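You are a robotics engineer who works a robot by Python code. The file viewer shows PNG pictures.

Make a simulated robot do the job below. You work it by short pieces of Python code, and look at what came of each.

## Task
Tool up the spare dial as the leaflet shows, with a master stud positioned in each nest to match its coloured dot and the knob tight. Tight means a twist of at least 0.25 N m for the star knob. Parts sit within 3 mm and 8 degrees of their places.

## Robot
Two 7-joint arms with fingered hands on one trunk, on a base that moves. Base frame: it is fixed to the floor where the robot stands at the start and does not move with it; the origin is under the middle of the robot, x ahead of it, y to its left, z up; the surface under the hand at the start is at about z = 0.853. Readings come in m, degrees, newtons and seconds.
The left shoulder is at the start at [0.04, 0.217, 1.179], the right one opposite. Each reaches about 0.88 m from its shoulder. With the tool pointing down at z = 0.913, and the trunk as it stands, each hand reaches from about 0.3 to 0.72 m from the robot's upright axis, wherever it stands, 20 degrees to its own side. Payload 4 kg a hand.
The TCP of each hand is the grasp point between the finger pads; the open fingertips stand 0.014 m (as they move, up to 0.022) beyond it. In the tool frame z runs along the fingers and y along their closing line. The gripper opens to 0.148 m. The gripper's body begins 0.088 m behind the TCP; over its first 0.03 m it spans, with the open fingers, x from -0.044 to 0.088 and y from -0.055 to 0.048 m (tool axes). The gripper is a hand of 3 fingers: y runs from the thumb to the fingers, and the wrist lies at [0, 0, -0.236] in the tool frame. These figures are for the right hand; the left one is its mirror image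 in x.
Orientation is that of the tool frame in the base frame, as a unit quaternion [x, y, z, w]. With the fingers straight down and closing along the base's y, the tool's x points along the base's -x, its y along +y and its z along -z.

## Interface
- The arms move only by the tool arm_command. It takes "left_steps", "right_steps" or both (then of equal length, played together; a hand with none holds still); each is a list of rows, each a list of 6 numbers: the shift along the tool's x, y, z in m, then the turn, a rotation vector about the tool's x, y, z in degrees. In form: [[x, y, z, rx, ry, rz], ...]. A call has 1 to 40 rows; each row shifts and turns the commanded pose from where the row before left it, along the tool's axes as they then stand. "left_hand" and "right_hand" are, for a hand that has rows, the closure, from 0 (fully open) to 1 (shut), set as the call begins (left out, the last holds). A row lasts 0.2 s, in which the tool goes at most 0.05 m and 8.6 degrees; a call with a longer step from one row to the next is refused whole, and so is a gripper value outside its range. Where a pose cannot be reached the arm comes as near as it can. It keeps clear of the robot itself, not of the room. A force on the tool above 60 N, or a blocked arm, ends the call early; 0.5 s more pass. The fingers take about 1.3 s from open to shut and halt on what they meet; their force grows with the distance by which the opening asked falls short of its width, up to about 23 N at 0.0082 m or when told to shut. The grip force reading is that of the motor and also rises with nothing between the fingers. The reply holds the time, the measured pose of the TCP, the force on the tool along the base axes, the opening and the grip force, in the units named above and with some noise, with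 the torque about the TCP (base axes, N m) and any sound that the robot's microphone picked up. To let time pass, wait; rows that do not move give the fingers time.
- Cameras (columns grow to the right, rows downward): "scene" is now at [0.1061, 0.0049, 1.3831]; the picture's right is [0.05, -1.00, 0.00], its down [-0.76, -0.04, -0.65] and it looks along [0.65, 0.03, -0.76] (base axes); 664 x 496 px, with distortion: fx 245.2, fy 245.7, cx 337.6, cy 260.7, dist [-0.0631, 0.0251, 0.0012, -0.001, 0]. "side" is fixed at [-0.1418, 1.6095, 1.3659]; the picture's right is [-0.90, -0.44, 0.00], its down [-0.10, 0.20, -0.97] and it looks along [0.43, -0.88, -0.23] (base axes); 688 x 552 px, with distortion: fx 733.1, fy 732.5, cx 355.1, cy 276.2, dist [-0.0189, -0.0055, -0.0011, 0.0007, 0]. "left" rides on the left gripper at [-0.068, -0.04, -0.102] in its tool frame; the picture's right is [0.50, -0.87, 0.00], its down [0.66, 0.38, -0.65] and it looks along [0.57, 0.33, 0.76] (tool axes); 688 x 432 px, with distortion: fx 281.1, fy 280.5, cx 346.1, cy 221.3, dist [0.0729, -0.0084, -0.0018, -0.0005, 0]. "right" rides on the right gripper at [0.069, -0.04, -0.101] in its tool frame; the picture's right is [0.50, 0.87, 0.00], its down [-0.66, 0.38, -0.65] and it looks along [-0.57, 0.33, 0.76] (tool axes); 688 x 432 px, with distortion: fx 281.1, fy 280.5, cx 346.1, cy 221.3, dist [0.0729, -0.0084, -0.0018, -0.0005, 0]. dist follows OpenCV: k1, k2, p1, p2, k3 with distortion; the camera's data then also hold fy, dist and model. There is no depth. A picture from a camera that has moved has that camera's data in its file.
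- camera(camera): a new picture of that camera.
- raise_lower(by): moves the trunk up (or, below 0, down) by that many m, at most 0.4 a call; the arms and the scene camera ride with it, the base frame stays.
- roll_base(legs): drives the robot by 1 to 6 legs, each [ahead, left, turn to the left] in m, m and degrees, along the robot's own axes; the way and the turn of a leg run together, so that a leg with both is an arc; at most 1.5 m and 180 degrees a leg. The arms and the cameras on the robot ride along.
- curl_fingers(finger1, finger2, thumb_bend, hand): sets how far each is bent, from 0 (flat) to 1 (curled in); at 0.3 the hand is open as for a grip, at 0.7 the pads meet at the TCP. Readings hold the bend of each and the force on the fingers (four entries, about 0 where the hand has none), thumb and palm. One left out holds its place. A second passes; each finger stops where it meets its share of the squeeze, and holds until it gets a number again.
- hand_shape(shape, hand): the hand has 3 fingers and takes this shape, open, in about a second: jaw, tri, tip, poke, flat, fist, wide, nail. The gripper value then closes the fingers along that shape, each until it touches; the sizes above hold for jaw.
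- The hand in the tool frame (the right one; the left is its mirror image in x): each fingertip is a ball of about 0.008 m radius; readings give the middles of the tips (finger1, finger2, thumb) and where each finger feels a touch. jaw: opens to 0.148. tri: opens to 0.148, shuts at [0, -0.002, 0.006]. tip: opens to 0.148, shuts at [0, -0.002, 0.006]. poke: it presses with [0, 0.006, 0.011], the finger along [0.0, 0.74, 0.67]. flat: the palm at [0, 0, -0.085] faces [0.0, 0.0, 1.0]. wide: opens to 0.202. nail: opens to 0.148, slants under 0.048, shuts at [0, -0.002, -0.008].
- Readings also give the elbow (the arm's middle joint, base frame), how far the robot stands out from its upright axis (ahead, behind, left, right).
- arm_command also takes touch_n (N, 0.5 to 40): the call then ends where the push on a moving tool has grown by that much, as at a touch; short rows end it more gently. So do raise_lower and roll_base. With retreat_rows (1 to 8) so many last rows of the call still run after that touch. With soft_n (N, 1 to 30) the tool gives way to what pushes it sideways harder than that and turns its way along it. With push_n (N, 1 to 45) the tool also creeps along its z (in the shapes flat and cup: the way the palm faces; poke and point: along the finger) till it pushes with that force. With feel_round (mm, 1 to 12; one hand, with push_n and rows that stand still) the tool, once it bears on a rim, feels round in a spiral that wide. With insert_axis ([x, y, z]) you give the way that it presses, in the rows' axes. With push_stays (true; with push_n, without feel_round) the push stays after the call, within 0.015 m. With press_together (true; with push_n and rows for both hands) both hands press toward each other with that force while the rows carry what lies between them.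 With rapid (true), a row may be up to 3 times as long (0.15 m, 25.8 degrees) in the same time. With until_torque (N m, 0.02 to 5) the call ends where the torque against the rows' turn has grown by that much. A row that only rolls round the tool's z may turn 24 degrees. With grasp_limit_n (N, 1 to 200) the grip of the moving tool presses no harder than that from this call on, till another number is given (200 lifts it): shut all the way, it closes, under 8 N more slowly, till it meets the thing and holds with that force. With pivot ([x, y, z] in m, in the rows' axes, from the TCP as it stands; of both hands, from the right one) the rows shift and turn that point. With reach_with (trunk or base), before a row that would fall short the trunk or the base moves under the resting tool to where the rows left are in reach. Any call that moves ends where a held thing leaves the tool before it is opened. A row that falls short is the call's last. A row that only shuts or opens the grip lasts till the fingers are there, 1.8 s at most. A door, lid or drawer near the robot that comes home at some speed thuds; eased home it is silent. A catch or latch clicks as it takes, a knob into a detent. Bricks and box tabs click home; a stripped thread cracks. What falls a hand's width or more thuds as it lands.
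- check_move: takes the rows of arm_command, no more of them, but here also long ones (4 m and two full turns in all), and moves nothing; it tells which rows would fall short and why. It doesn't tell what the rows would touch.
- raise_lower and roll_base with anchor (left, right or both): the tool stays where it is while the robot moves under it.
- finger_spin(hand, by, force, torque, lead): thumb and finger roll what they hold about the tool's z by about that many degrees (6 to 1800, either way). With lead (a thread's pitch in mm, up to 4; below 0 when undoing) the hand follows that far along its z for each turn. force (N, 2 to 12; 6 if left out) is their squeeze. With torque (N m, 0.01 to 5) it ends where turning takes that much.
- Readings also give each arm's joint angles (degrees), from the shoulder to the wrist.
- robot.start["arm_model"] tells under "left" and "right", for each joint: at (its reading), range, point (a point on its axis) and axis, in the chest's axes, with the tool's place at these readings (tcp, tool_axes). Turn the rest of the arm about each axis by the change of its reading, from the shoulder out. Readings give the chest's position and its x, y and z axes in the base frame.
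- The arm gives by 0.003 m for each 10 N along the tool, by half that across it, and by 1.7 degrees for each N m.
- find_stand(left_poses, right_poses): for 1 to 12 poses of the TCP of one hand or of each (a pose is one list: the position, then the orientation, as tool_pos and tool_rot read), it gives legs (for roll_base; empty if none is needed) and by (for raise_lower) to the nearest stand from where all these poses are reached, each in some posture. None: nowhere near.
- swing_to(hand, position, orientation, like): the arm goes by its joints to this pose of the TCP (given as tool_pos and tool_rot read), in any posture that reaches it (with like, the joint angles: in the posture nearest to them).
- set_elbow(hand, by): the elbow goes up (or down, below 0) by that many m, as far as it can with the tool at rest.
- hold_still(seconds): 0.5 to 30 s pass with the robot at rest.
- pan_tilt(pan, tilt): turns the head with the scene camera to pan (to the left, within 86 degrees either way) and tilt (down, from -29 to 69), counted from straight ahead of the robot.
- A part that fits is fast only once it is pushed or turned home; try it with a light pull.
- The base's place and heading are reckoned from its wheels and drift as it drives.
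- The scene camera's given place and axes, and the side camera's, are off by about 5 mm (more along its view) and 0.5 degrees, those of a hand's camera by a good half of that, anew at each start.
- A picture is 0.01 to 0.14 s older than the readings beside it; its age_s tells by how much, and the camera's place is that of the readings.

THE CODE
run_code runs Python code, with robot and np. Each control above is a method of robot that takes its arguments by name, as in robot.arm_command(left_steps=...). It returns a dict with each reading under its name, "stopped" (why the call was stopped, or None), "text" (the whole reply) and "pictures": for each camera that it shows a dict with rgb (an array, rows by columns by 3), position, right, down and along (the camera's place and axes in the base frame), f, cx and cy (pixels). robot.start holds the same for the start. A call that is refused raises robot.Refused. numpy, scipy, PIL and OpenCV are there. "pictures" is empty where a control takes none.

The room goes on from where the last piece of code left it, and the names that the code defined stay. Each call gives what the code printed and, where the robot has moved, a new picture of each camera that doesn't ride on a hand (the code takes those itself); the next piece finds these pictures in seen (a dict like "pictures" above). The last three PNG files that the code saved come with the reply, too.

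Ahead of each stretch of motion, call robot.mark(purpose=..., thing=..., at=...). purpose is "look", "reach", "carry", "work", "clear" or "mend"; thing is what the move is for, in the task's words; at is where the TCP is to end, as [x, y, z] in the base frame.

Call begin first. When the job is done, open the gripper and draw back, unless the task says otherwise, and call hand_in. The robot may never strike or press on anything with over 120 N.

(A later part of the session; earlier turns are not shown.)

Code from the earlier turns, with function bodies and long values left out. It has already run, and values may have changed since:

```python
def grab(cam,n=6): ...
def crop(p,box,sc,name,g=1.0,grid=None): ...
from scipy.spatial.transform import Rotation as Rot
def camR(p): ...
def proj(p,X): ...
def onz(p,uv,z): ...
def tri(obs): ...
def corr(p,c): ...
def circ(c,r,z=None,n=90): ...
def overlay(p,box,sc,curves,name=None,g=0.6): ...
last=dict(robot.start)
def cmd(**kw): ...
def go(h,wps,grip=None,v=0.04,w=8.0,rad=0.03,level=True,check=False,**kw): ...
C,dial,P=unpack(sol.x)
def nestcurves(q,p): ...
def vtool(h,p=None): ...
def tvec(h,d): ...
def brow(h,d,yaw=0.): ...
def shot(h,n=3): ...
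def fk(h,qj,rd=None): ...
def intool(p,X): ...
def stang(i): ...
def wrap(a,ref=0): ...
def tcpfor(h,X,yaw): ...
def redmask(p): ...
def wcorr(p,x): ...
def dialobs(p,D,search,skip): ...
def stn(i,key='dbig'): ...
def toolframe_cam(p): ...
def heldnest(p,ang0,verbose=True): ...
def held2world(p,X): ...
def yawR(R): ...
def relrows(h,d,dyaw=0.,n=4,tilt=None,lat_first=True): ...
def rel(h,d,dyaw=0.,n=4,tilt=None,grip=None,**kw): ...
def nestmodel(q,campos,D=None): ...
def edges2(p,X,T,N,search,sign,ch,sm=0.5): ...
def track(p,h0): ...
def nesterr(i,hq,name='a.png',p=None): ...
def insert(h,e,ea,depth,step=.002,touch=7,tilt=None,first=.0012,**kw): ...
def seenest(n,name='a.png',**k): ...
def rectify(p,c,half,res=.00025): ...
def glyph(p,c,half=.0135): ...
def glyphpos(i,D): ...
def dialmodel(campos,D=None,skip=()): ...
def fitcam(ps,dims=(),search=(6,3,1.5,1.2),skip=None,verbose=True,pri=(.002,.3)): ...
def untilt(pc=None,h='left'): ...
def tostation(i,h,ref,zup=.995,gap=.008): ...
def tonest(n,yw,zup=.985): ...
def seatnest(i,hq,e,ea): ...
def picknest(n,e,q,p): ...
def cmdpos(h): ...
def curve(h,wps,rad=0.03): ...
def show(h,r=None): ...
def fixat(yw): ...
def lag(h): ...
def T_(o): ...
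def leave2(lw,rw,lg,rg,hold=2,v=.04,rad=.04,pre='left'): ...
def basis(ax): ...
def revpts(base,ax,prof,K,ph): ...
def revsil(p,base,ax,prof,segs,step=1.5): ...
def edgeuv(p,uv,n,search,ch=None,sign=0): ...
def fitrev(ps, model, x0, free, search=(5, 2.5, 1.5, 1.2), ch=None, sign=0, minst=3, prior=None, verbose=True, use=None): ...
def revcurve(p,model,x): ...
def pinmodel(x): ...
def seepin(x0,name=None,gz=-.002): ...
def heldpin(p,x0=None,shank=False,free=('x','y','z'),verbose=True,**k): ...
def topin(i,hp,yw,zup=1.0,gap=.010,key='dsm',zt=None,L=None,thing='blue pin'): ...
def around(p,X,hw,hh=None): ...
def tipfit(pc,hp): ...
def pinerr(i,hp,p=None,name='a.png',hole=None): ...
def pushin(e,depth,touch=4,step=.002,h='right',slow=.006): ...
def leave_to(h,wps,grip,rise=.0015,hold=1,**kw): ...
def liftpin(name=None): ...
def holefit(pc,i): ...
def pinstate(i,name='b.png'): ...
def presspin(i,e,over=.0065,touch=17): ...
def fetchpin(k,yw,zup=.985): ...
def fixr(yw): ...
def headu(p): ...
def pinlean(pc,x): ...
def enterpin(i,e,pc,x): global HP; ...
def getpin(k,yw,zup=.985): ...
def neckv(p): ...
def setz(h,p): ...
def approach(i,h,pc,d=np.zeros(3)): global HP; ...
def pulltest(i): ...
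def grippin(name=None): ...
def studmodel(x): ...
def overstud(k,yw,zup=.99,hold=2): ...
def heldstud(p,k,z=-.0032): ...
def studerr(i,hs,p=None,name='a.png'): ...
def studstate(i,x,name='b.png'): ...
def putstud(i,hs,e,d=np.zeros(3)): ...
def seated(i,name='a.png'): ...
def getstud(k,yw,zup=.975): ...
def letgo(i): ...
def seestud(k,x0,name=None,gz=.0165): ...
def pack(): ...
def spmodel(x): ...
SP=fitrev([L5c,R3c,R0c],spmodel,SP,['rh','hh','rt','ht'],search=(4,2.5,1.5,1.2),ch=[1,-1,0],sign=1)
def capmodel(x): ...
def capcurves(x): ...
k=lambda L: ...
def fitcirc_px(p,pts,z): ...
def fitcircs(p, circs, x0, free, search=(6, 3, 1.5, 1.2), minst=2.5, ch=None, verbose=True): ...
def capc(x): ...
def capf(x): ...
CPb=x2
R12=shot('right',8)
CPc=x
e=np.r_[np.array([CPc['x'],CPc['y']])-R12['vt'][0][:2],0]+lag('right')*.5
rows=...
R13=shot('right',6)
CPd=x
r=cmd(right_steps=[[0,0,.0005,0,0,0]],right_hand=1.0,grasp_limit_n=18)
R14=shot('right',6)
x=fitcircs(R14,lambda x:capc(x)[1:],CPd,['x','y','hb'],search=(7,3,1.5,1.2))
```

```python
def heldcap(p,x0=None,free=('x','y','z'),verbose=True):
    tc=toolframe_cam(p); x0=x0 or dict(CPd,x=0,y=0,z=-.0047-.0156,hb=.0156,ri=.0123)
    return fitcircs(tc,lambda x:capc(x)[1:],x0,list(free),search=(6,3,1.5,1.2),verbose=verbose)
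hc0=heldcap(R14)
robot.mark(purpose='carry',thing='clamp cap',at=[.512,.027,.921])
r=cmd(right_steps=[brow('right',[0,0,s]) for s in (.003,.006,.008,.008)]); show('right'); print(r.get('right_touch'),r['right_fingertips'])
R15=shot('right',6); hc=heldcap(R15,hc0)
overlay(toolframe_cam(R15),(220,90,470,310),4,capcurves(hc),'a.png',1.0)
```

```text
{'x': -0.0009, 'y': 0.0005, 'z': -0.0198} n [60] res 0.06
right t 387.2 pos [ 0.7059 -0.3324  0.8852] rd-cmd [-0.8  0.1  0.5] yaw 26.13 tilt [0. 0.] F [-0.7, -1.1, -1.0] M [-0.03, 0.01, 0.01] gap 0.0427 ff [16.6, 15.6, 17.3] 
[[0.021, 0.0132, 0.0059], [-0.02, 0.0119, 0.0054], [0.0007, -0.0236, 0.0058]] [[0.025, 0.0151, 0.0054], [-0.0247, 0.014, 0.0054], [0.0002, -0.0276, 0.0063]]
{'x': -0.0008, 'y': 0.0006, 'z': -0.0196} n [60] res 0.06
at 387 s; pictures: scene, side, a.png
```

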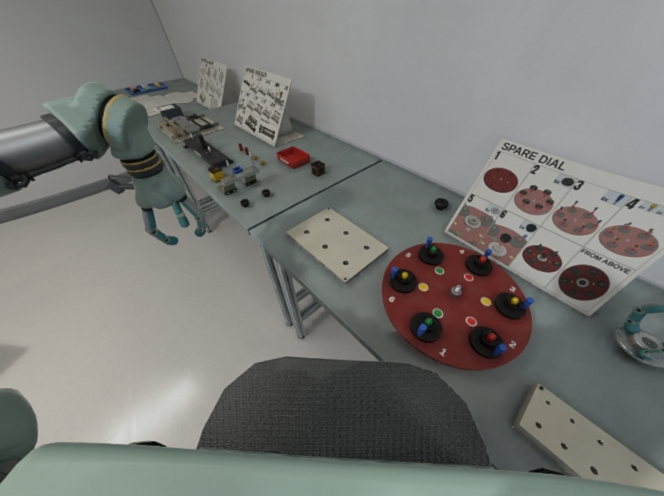

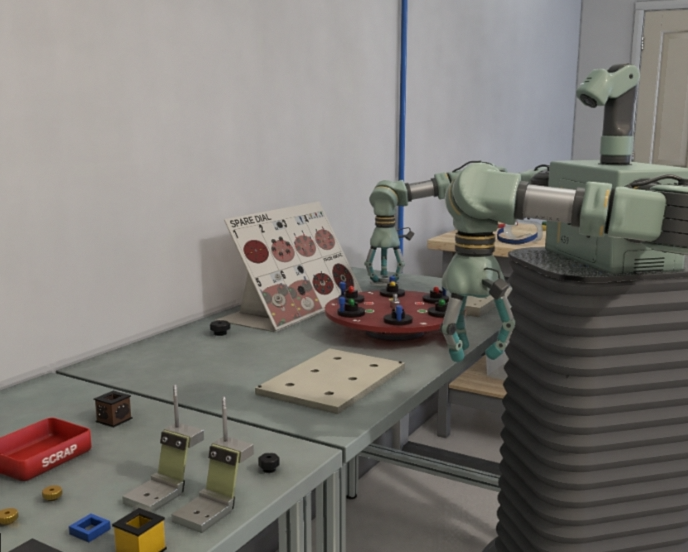

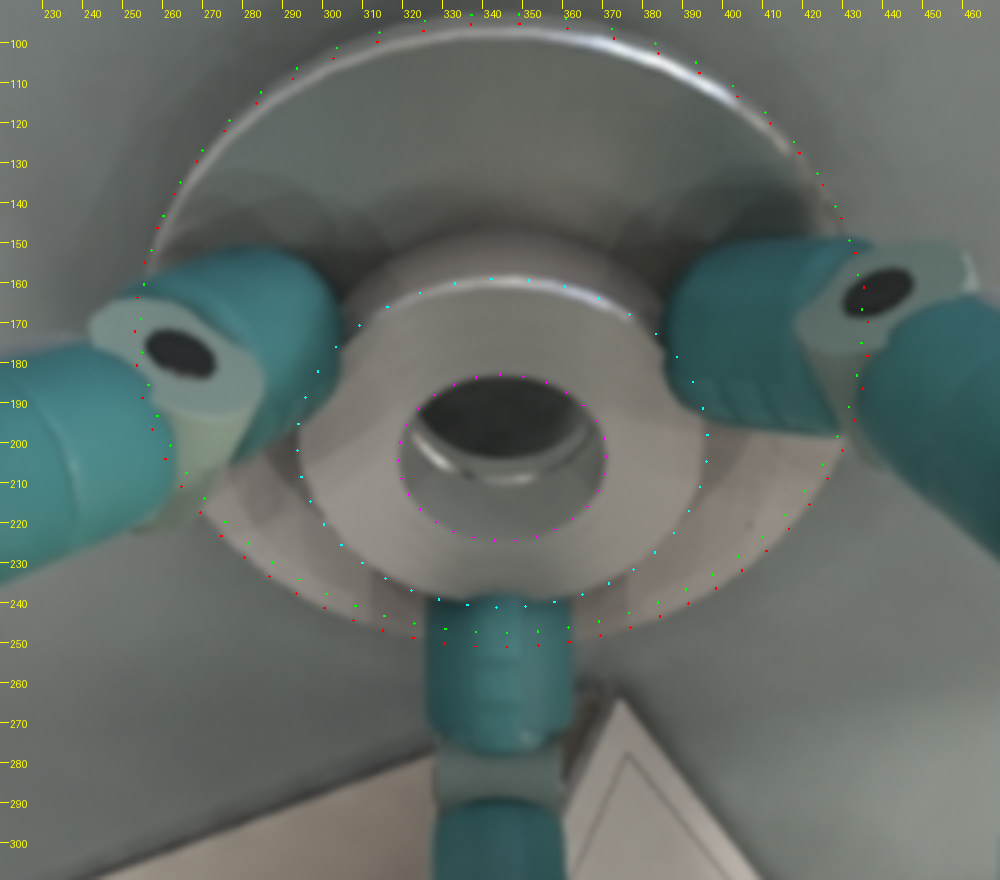

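```python
wps=[[.695,-.31,.975,26],[.60,-.135,.992,26],[.5125,.0262,.988,26],[.5125,.0262,.960,26]]
go('right',wps,check=True,v=.035,rad=.035)
go('right',wps,v=.035,rad=.035)
R16=shot('right',6); hc=heldcap(R16,hc)
pc=fitcam([R16],pri=(.005,.5))[0][0]
crop(R16,(0,0,688,432),2,'a.png',g=.8)
c=held2world(pc,[hc['x'],hc['y'],hc['z']]); print('cap underside centre',c,'err',(np.array([SP['x'],SP['y']])-c[:2])*1000)
```

```text
16 every row is in reach
right fingertips at the last pose, as now bent (base frame): [[0.484, 0.029, 0.955], [0.53, 0.05, 0.956], [0.526, 0.001, 0.955]]
right t 391.7 pos [0.5105 0.0261 0.962 ] rd-cmd [-3.2 -0.5  1.3] yaw 25.54 tilt [0. 0.] F [0.3, 0.8, -0.6] M [0.01, 0.01, -0.01] gap 0.0424 ff [16.8, 15.0, 17.7] 
{'x': -0.0007, 'y': 0.0005, 'z': -0.0196} n [60] res 0.07
cam fix mm [-0.9 -6.8 -0.6] deg [-0.03 -0.03 -0.65] rim:0.17 dot1:0.26 dot2:0.20 dot3:0.20 g3:0.38 g4:0.32 g5:0.11 g6:0.39
cap underside centre [0.5091 0.0191 0.9433] err [2.9715 7.5862]
at 392 s; pictures: scene, side, a.png
```

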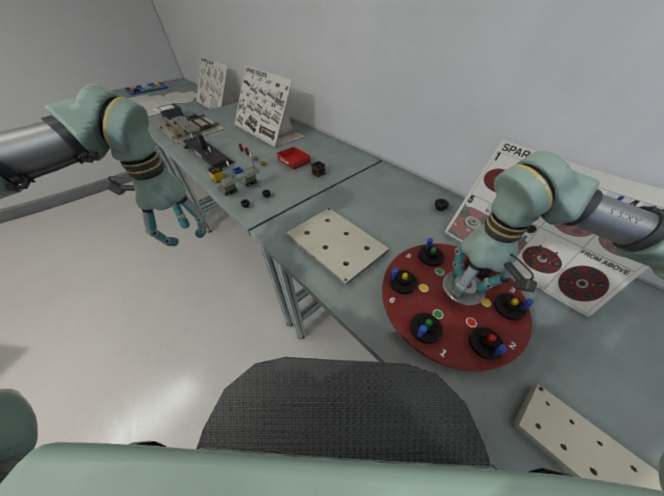

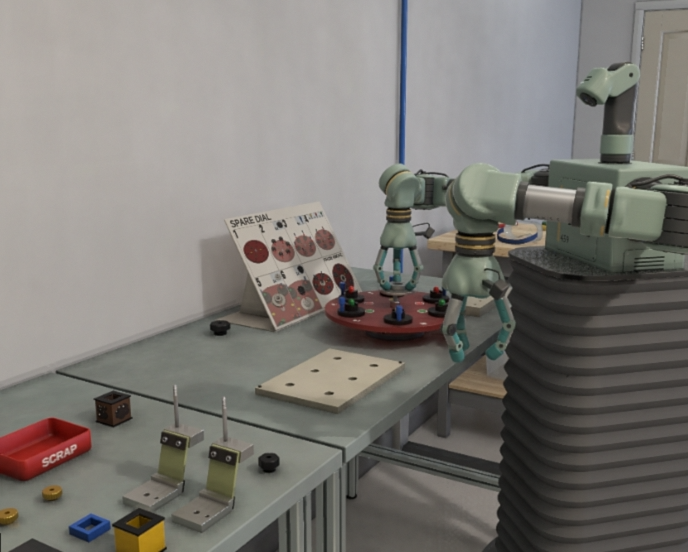

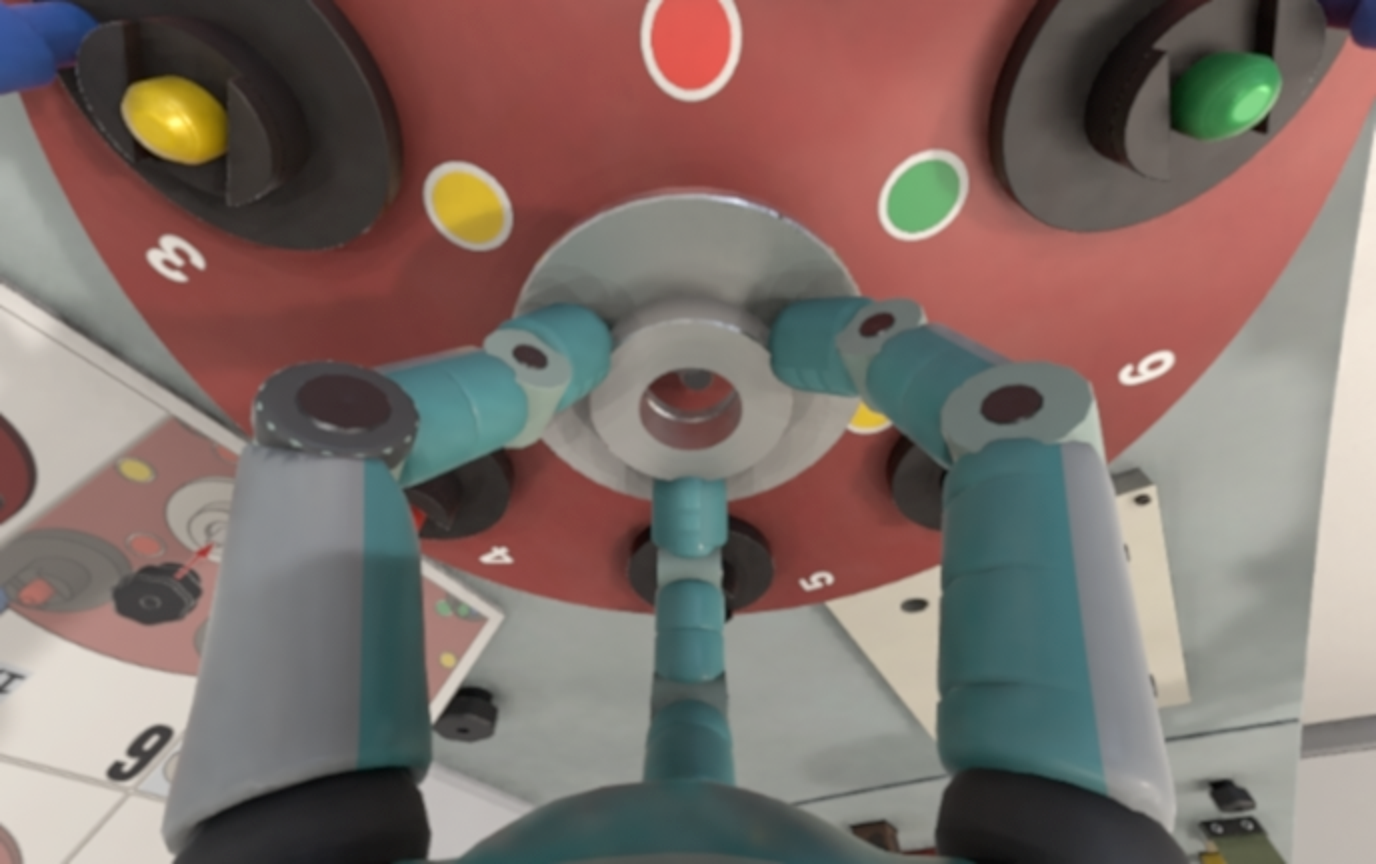

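```python
WF=None
def loc(p,pri=(.004,.5),verbose=True):
    # start from the last dial-frame correction, then refine on the dial's marks
    global WF
    q=p
    if WF is not None:
        q=wcorr(p,WF)
    pc=fitcam([q],pri=pri,verbose=verbose)[0][0]
    WF=np.r_[pc['position']-p['position'],Rot.from_matrix(camR(pc)@camR(p).T).as_rotvec()]
    return pc
WF=np.r_[pc['position']-R16['position'],Rot.from_matrix(camR(pc)@camR(R16).T).as_rotvec()]
pc=loc(R16); print(WF[:3]*1000,np.degrees(WF[3:]))
def caperr(pc,hc):
    c=held2world(pc,[hc['x'],hc['y'],hc['z']]); e=np.array([SP['x'],SP['y'],SP['z']+SP['hh']])-c; print('cap underside',c.round(4),'to hub top mm',(e*1000).round(2),'tilt',np.degrees(pc['vt'][1][:2,2]).round(2)); return e
e=caperr(pc,hc)
overlay(pc,(310,170,380,235),12,[circ([SP['x'],SP['y'],0],.004,SP['z']+SP['ht'],30)],'a.png',.8)
```

```text
cam fix mm [-0. -0. -0.] deg [ 0.   -0.01 -0.  ] rim:0.18 dot1:0.26 dot2:0.20 dot3:0.20 g3:0.37 g4:0.32 g5:0.11 g6:0.36
[-0.902  -6.8007 -0.5879] [-0.0289 -0.0377 -0.649 ]
cap underside [0.5091 0.0191 0.9433] to hub top mm [  2.98   7.58 -28.73] tilt [ 0.08 -0.15]
at 392 s; pictures: a.png
```

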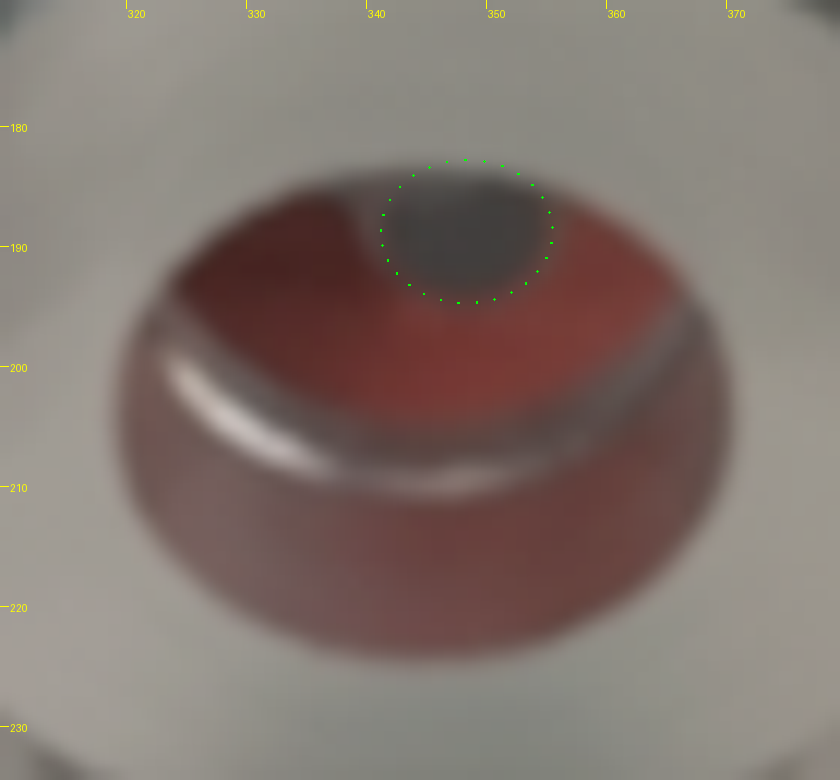

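```python
d=e+lag('right'); print(d*1000)
rows=[brow('right',[d[0]*a,d[1]*a,-s]) for a,s in ((.5,.001),(.4,.003),(.1,.006),(0,.007),(0,.0045),(0,.002))]
r=cmd(right_steps=rows); show('right')
R17=shot('right',6); hc=heldcap(R17,hc); pc=loc(R17); e=caperr(pc,hc)
overlay(pc,(310,170,380,235),12,[circ([SP['x'],SP['y'],0],.004,SP['z']+SP['ht'],30),circ([SP['x'],SP['y'],0],SP['rh'],SP['z']+SP['hh'],60)],'a.png',.8)
```

```text
[  0.7685   7.2495 -28.7256]
right t 393.4 pos [0.5138 0.0342 0.9377] rd-cmd [-0.2  0.1  0.7] yaw 25.54 tilt [0. 0.] F [0.6, -0.8, -0.5] M [0.0, -0.01, 0.04] gap 0.0424 ff [17.0, 15.0, 18.7] 
{'x': -0.0007, 'y': 0.0004, 'z': -0.0197} n [59] res 0.06
cam fix mm [-1.3  0.1  0.7] deg [-0.11 -0.04 -0.17] rim:0.22 dot1:0.33 dot2:0.19 dot3:0.22 g4:0.23 g5:0.07 g6:0.36
cap underside [0.5119 0.0281 0.9191] to hub top mm [ 0.2  -1.35 -4.55] tilt [ 0.11 -0.22]
at 393 s; pictures: scene, side, a.png
```

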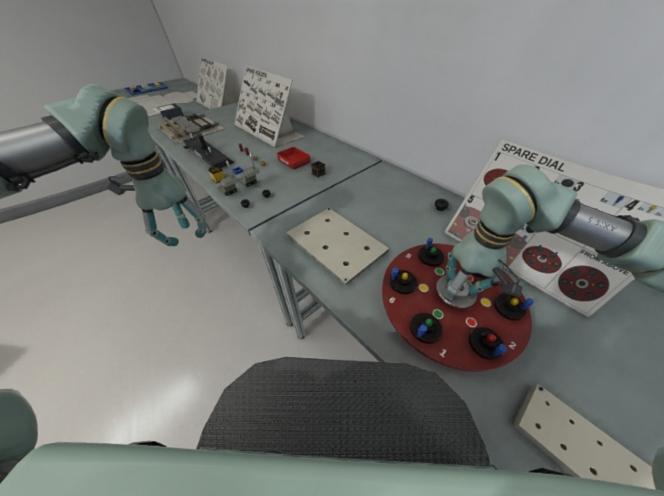

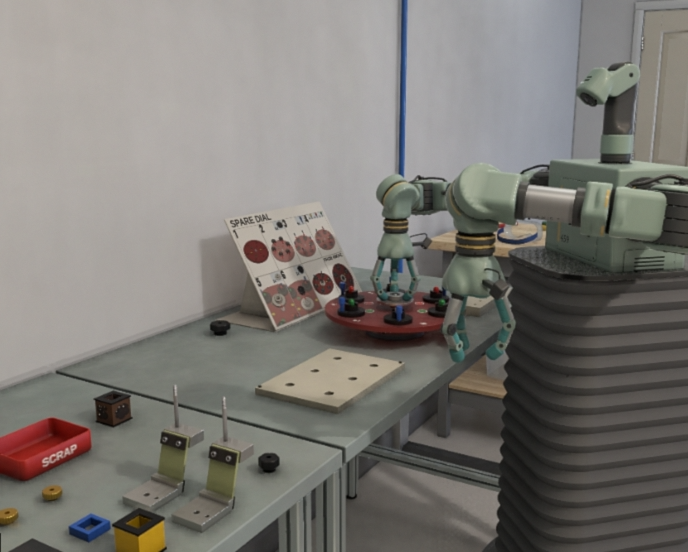

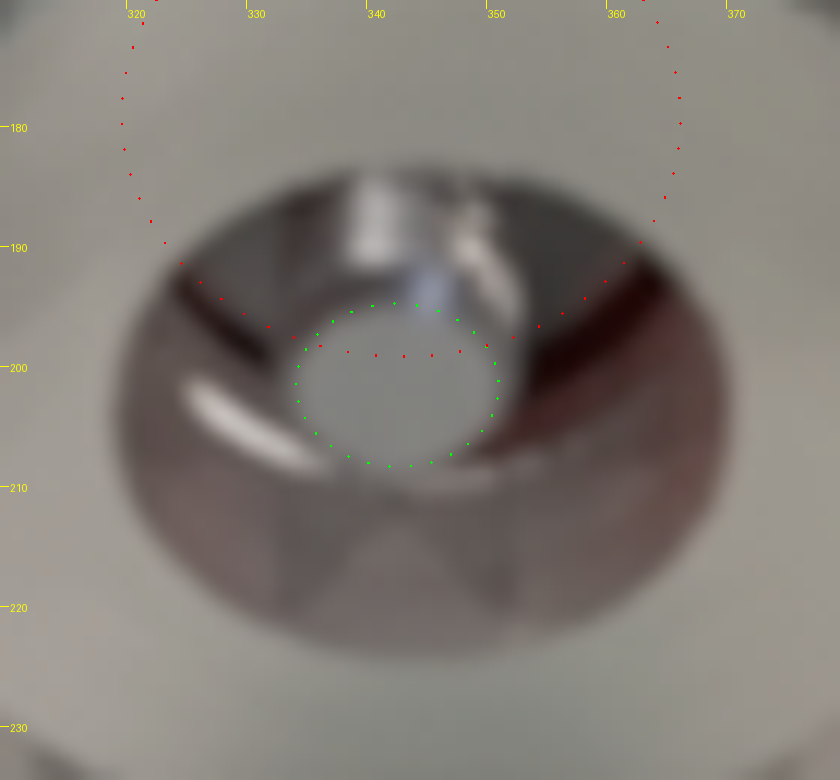

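```python
d=e+lag('right')
r=insert('right',d,0,.0215,step=.002,touch=5)
R18=shot('right',6); hc2=heldcap(R18,hc); pc=loc(R18); e=caperr(pc,hc2)
overlay(pc,(290,150,400,255),9,[circ([SP['x'],SP['y'],0],.004,SP['z']+SP['ht'],30),circ([SP['x'],SP['y'],0],SP['rh'],SP['z']+SP['hh'],60)],'a.png',.8)
```

```text
right t 396.2 pos [0.5144 0.032  0.9237] rd-cmd [ 0.7 -0.7  1.1] yaw 25.54 tilt [-0.09 -0.14] F [0.3, -1.0, -0.5] M [-0.03, 0.04, 0.01] gap 0.0424 ff [18.0, 16.0, 19.2] stop: stopped in row 12 (right hand): the force on the tool changed by as much as was asked; the
down mm 14.0 of 21.5
{'x': 0.0022, 'y': 0.0018, 'z': -0.023} n [43] res 0.35
cam fix mm [ 1.3 -0.5  0.5] deg [0.07 0.13 0.07] rim:0.18 dot1:0.34 dot2:0.16 dot3:0.21 dot4:0.12 dot6:0.07 g4:0.12 g5:0.01 g6:0.37
cap underside [0.5143 0.0288 0.9008] to hub top mm [-2.17 -2.1  13.8 ] tilt [ 0.04 -0.28]
at 396 s; pictures: scene, side, a.png
```

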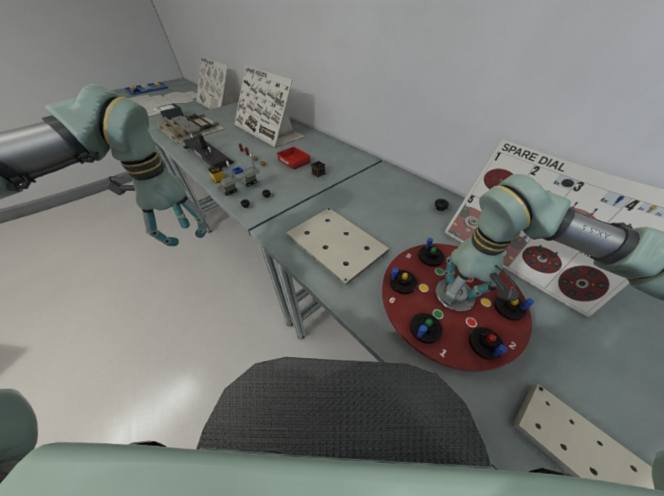

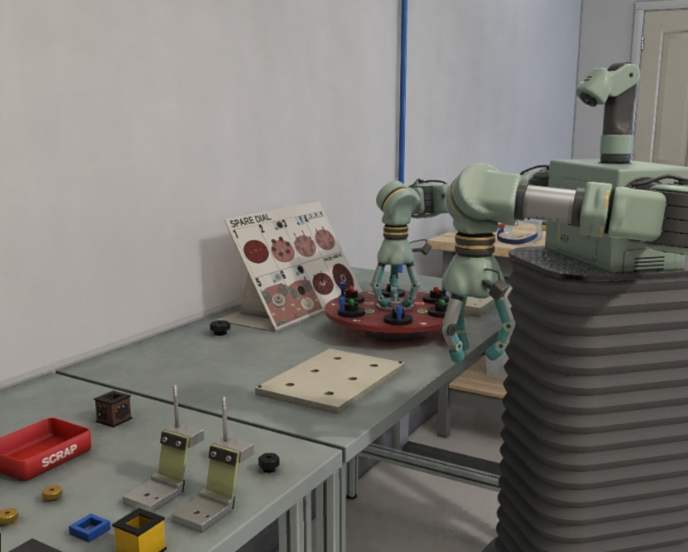

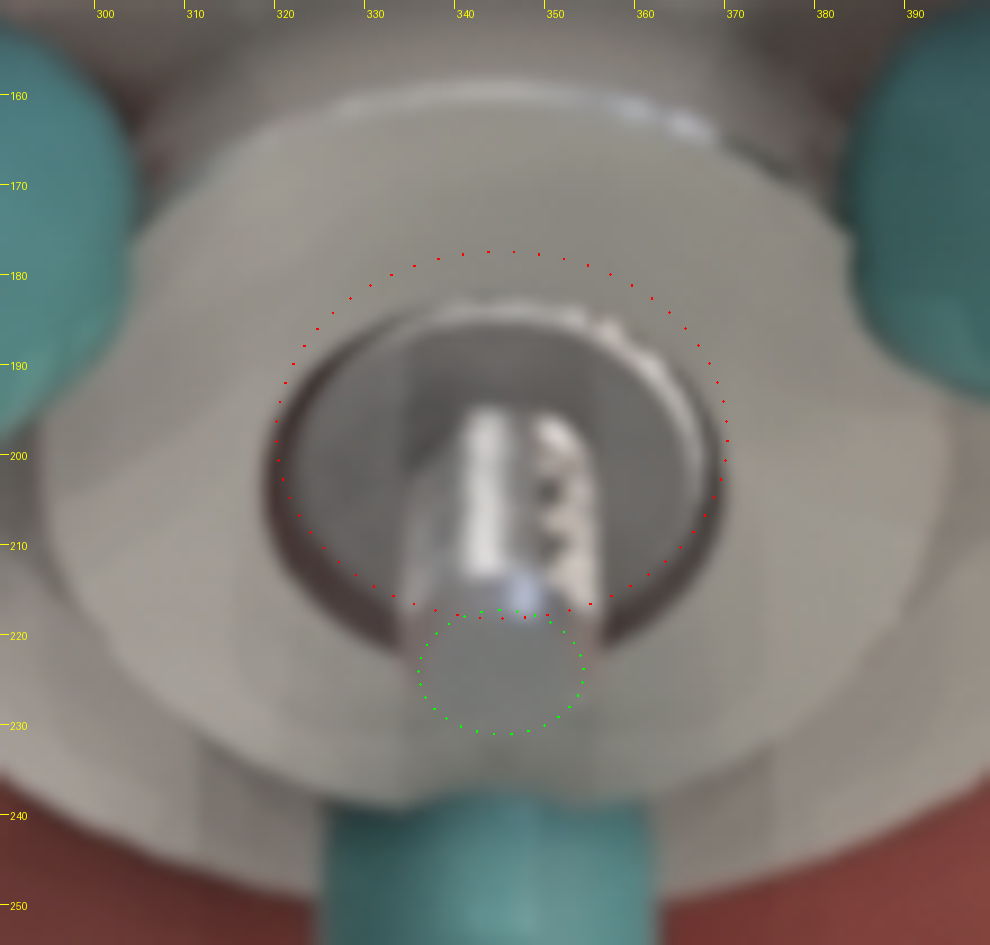

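```python
r=cmd(right_steps=[[0,0,0,0,0,0]]*5,push_n=5); show('right'); print(r.get('right_mean force'))
R19=shot('right',6); pc=loc(R19); e=caperr(pc,hc)
overlay(pc,(240,80,450,270),5,capcurves(dict(hc,x=SP['x'],y=SP['y'],z=pc['vt'][0][2]+hc['z'])),'a.png',.8)
D8=corr(grab('side',8),C['side']); crop(D8,(370,280,425,320),20,'b.png',g=.8)
```

```text
right t 397.6 pos [0.5142 0.0321 0.9235] rd-cmd [ 0.2 -0.8  3.2] yaw 25.65 tilt [ 0.03 -0.11] F [0.9, -0.5, 5.0] M [-0.13, -0.01, 0.05] gap 0.0428 ff [18.8, 16.7, 23.2] 
[0.07, -0.48, 2.62]
cam fix mm [-0.  -0.1  0. ] deg [ 0.01 -0.01  0.01] rim:0.29 dot1:0.33 dot2:0.19 dot3:0.20 dot4:0.07 dot6:0.06 g4:0.13 g5:0.01 g6:0.39
cap underside [0.5121 0.0265 0.904 ] to hub top mm [ 0.03  0.21 10.54] tilt [ 0.15 -0.29]
at 398 s; pictures: scene, side, a.png, b.png
```

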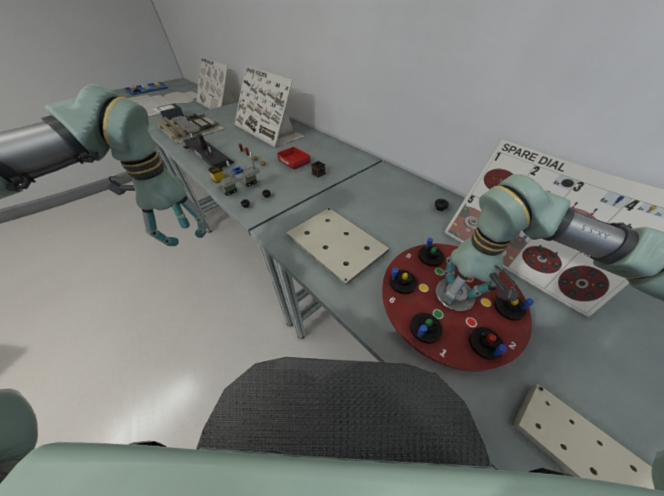

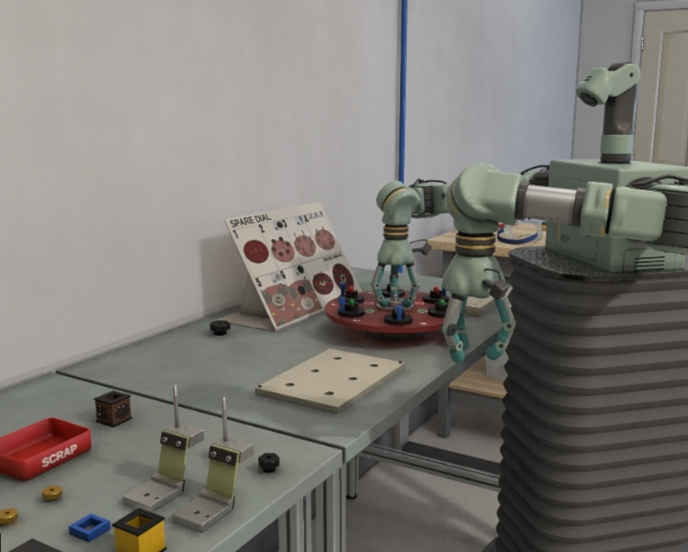

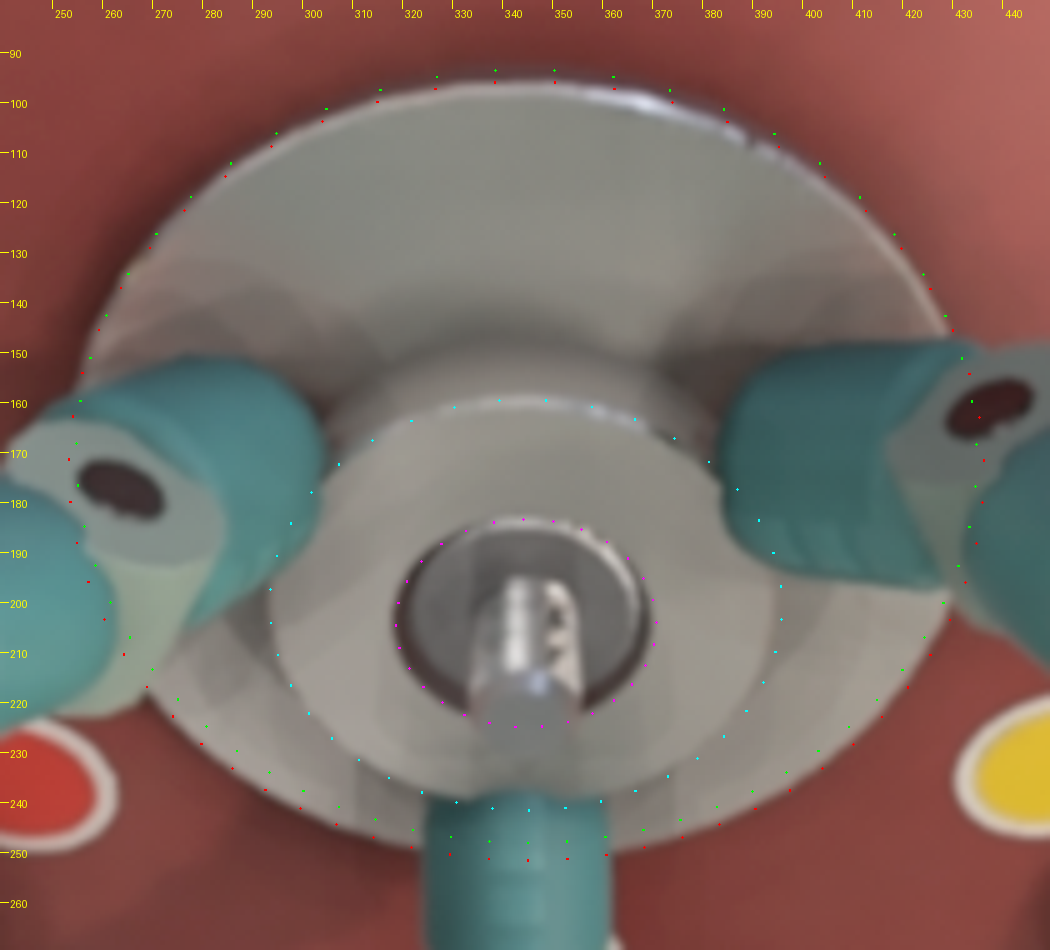

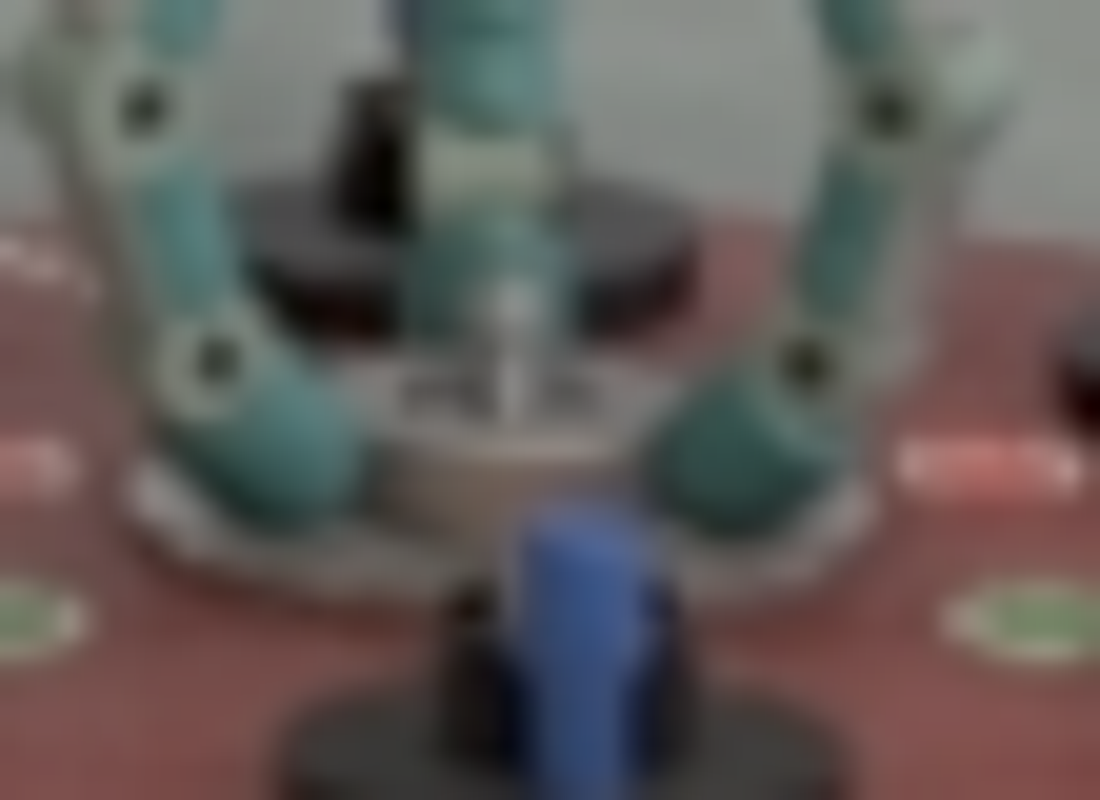

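```python
R20=shot('right',12); pc=loc(R20)
S9=corr(grab('scene',10),C['scene']); Sf=fitcam([S9],pri=(.008,1.0))[0][0]
K0=[.883,.234,.866]
ims=[]
for p,n in ((pc,'a.png'),(D8,'b.png'),(Sf,'c.png')):
    u=proj(p,K0)[0]; print(u); hw=26 if p is pc else (18 if p is D8 else 14)
    overlay(p,(int(u[0]-hw),int(u[1]-hw),int(u[0]+hw),int(u[1]+hw)),int(400/hw),[circ(K0,.019,.868,24),circ(K0,.01,.842,16)],n,.5)
```

```text
cam fix mm [-0.  0.  0.] deg [-0.  0.  0.] rim:0.20 dot1:0.37 dot2:0.21 dot3:0.19 dot4:0.06 dot6:0.07 g4:0.13 g5:0.02 g6:0.39
cam fix mm [ 1.2  0.8 -3.6] deg [-0.01  0.   -0.77] rim:0.20 dot1:0.28 dot2:0.30 dot3:0.07 dot5:0.19 dot6:0.16 g1:0.08 g2:0.19 g5:0.13 g6:0.08
[218.6908 392.1072]
[217.8012 322.7384]
[441.7425 200.9872]
at 398 s; pictures: a.png, b.png, c.png
```

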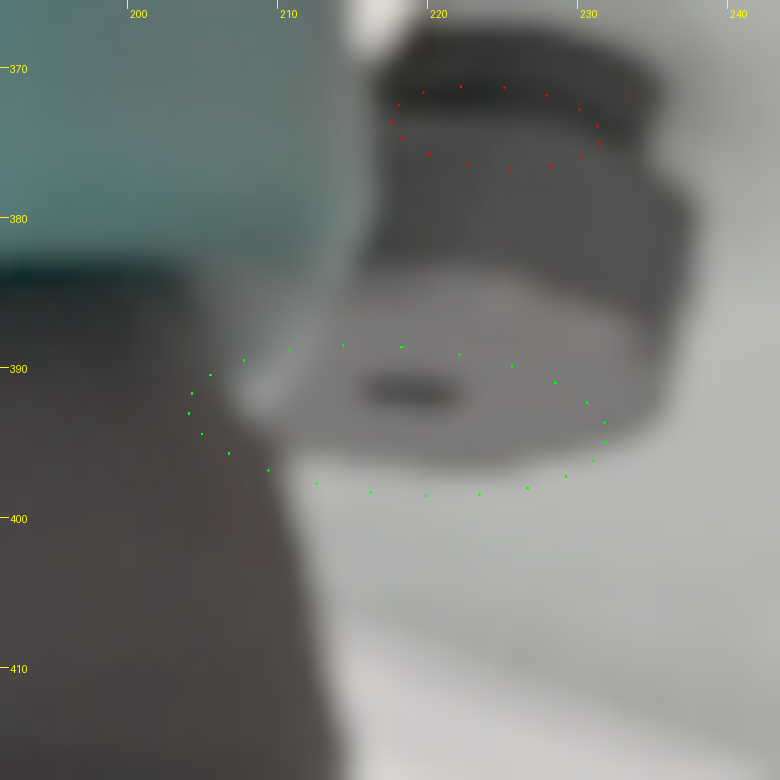

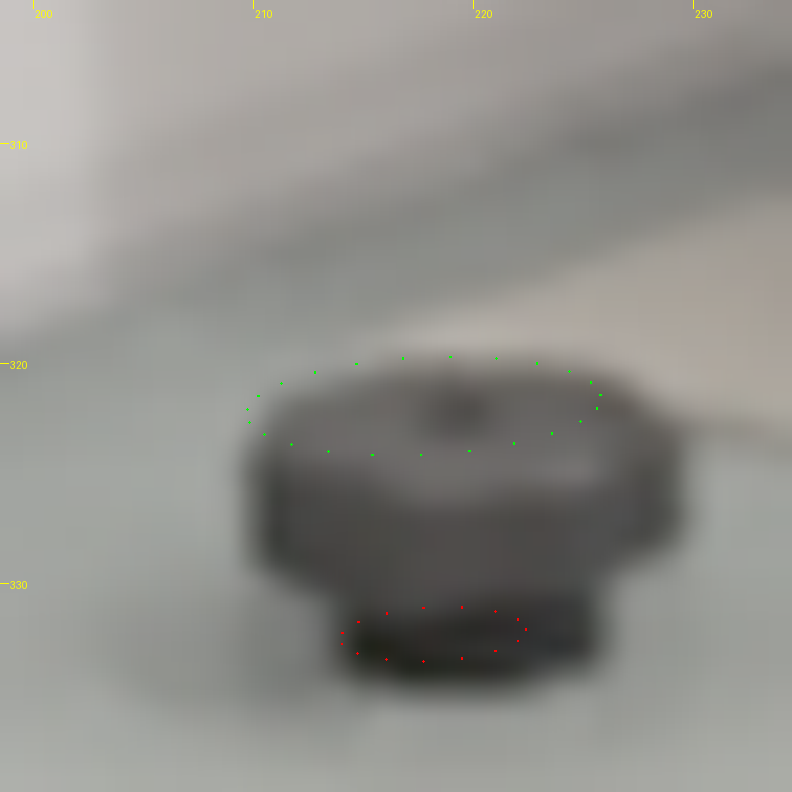

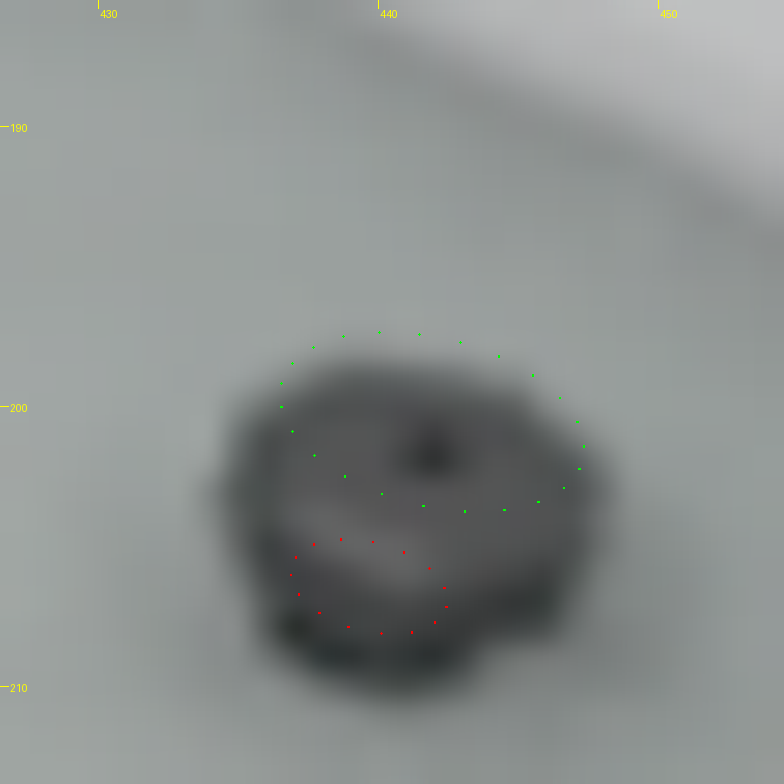

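```python
KT,rs=tri([(pc,(219,391.6)),(D8,(219.2,322.2)),(Sf,(441.8,201.7))]); print('knob top',KT,rs)
print('leaf top-left',tri([(D8,(224.5,219)),(Sf,(502,139))])); print('leaf bottom-left',tri([(D8,(276.5,330)),(Sf,(445,231))]))
print('wall foot',onz(D8,[(57,371),(150,336)],.841),onz(Sf,[(382,160),(430,180)],.841))
print(last["right joints allow a turn about the tool's z of"],last['right_joint angles'],last['robot x, y, heading'],last['stands out'])
nT=np.array([.998,-.068]); tT=np.array([.068,.998])
def rz(a): a=np.radians(a); return np.array([[np.cos(a),-np.sin(a)],[np.sin(a),np.cos(a)]])
def legto(b,th):
    x,y,h=last['robot x, y, heading']; d=rz(-h)@(np.array(b)-[x,y]); a=np.radians(th-h)
    # the way and the turn run together: an arc
    v=rz(-np.degrees(a)/2)@d*((a/2)/np.sin(a/2) if abs(a)>1e-6 else 1); return [float(v[0]),float(v[1]),float(th-h)]
def legpath(l):
    x,y,h=last['robot x, y, heading']; p=np.array([x,y]); out=[]
    for k in range(20):
        p=p+rz(h+l[2]*(k+.5)/20)@np.array(l[:2])/20; th=np.radians(h+l[2]*(k+1)/20+3.9-.7)
        out.append(.290-nT@p-(.14*abs(np.cos(th))+.082*abs(np.sin(th))+.08))
    return p,np.round(out,3)
bK=.050*nT+.20*tT; l=legto(bK,61); print(bK,l,legpath(l))
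def asif(P,yaw,b,th):
    x,y,h=last['robot x, y, heading']; q=rz(h-th)@(np.array(P[:2])-b)+[x,y]; return [q[0],q[1],P[2],yaw+h-th]
print(asif([.64,.17,1.0],-35,bK,61),asif([KT[0],KT[1],.86],-35,bK,61))
go('right',[[.512,.03,1.0,26],[.64,.17,1.0,-35],asif([.64,.17,1.0],-35,bK,61),asif([KT[0],KT[1],.93],-35,bK,61),asif([KT[0]+.005,KT[1],.86],-35,bK,61)],check=True,v=.1,w=20)
```

```text
knob top [0.8798 0.2321 0.8666] [array([-0.04, -0.  ]), array([0.18, 0.28]), array([ 0.08, -0.22])]
leaf top-left (array([0.9157, 0.1467, 1.1026]), [array([0.04, 0.1 ]), array([ 0.05, -0.1 ])])
leaf bottom-left (array([0.7676, 0.1577, 0.8445]), [array([-0.5 , -0.69]), array([-0.28,  0.59])])
wall foot [[1.0199 0.5995 0.841 ]
 [1.0115 0.328  0.841 ]] [[1.0202 0.5908 0.841 ]
 [1.0211 0.3477 0.841 ]]
[60.0, -320.0] [76.2, 52.9, -75.4, 118.9, -136.6, 119.9, 128.3] [0.0228, -0.0483, 40.5] [0.564, 0.276, 0.584, 0.56]
[0.0635 0.1962] [0.21624169246613678, 0.12383816606310959, 20.5] (array([0.0635, 0.1962]), array([0.024, 0.021, 0.019, 0.017, 0.016, 0.015, 0.014, 0.013, 0.012, 0.012, 0.012, 0.013, 0.013, 0.014, 0.015, 0.017, 0.018, 0.02 , 0.023, 0.025]))
[np.float64(0.5536160837127032), np.float64(-0.27473536665439097), 1.0, -55.5] [np.float64(0.7999381785332413), np.float64(-0.30058568334203406), 0.86, -55.5]
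13 every row is in reach
right fingertips at the last pose, as now bent (base frame): [[0.803, -0.273, 0.854], [0.83, -0.314, 0.854], [0.782, -0.318, 0.853]]
at 398 s; pictures: scene, side
```

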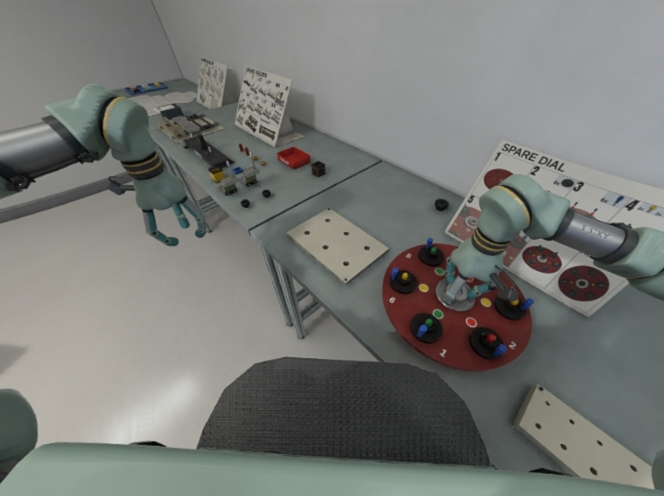

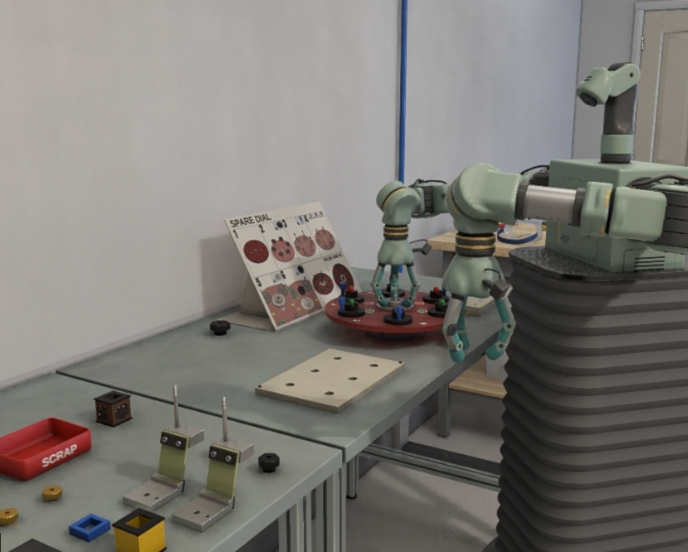

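```python
robot.mark(purpose='clear',thing='clamp cap',at=[.62,.16,1.02])
p0=cmdpos('right'); print(p0)
leave_to('right',[[p0[0],p0[1],.99,40],[.62,.16,1.02,150]],.55,rise=.003,hold=2)
R21=shot('right',8); pc=loc(R21)
crop(R21,(0,0,688,432),2,'a.png',g=.8); print(last['right_joint angles'])
```

```text
[0.514  0.0329 0.9203]
21 every row is in reach
right t 402.1 pos [0.6204 0.1603 1.0204] rd-cmd [ 0.9  0.1 -0.2] yaw 149.98 tilt [ 0. -0.] F [0.7, -0.5, 0.4] M [-0.02, 0.02, -0.02] gap 0.0664 ff [0.0, 0.0, 0.0] 
cam fix mm [ 3.4 -1.3  0.3] deg [ 0.17 -0.01  0.06] rim:0.20 dot1:0.30 dot5:0.07 dot6:0.18 g2:0.29 g4:0.26 g5:0.46
[102.5, 32.4, -97.9, 74.4, -116.1, 111.6, -14.8]
at 402 s; pictures: scene, side, a.png
```

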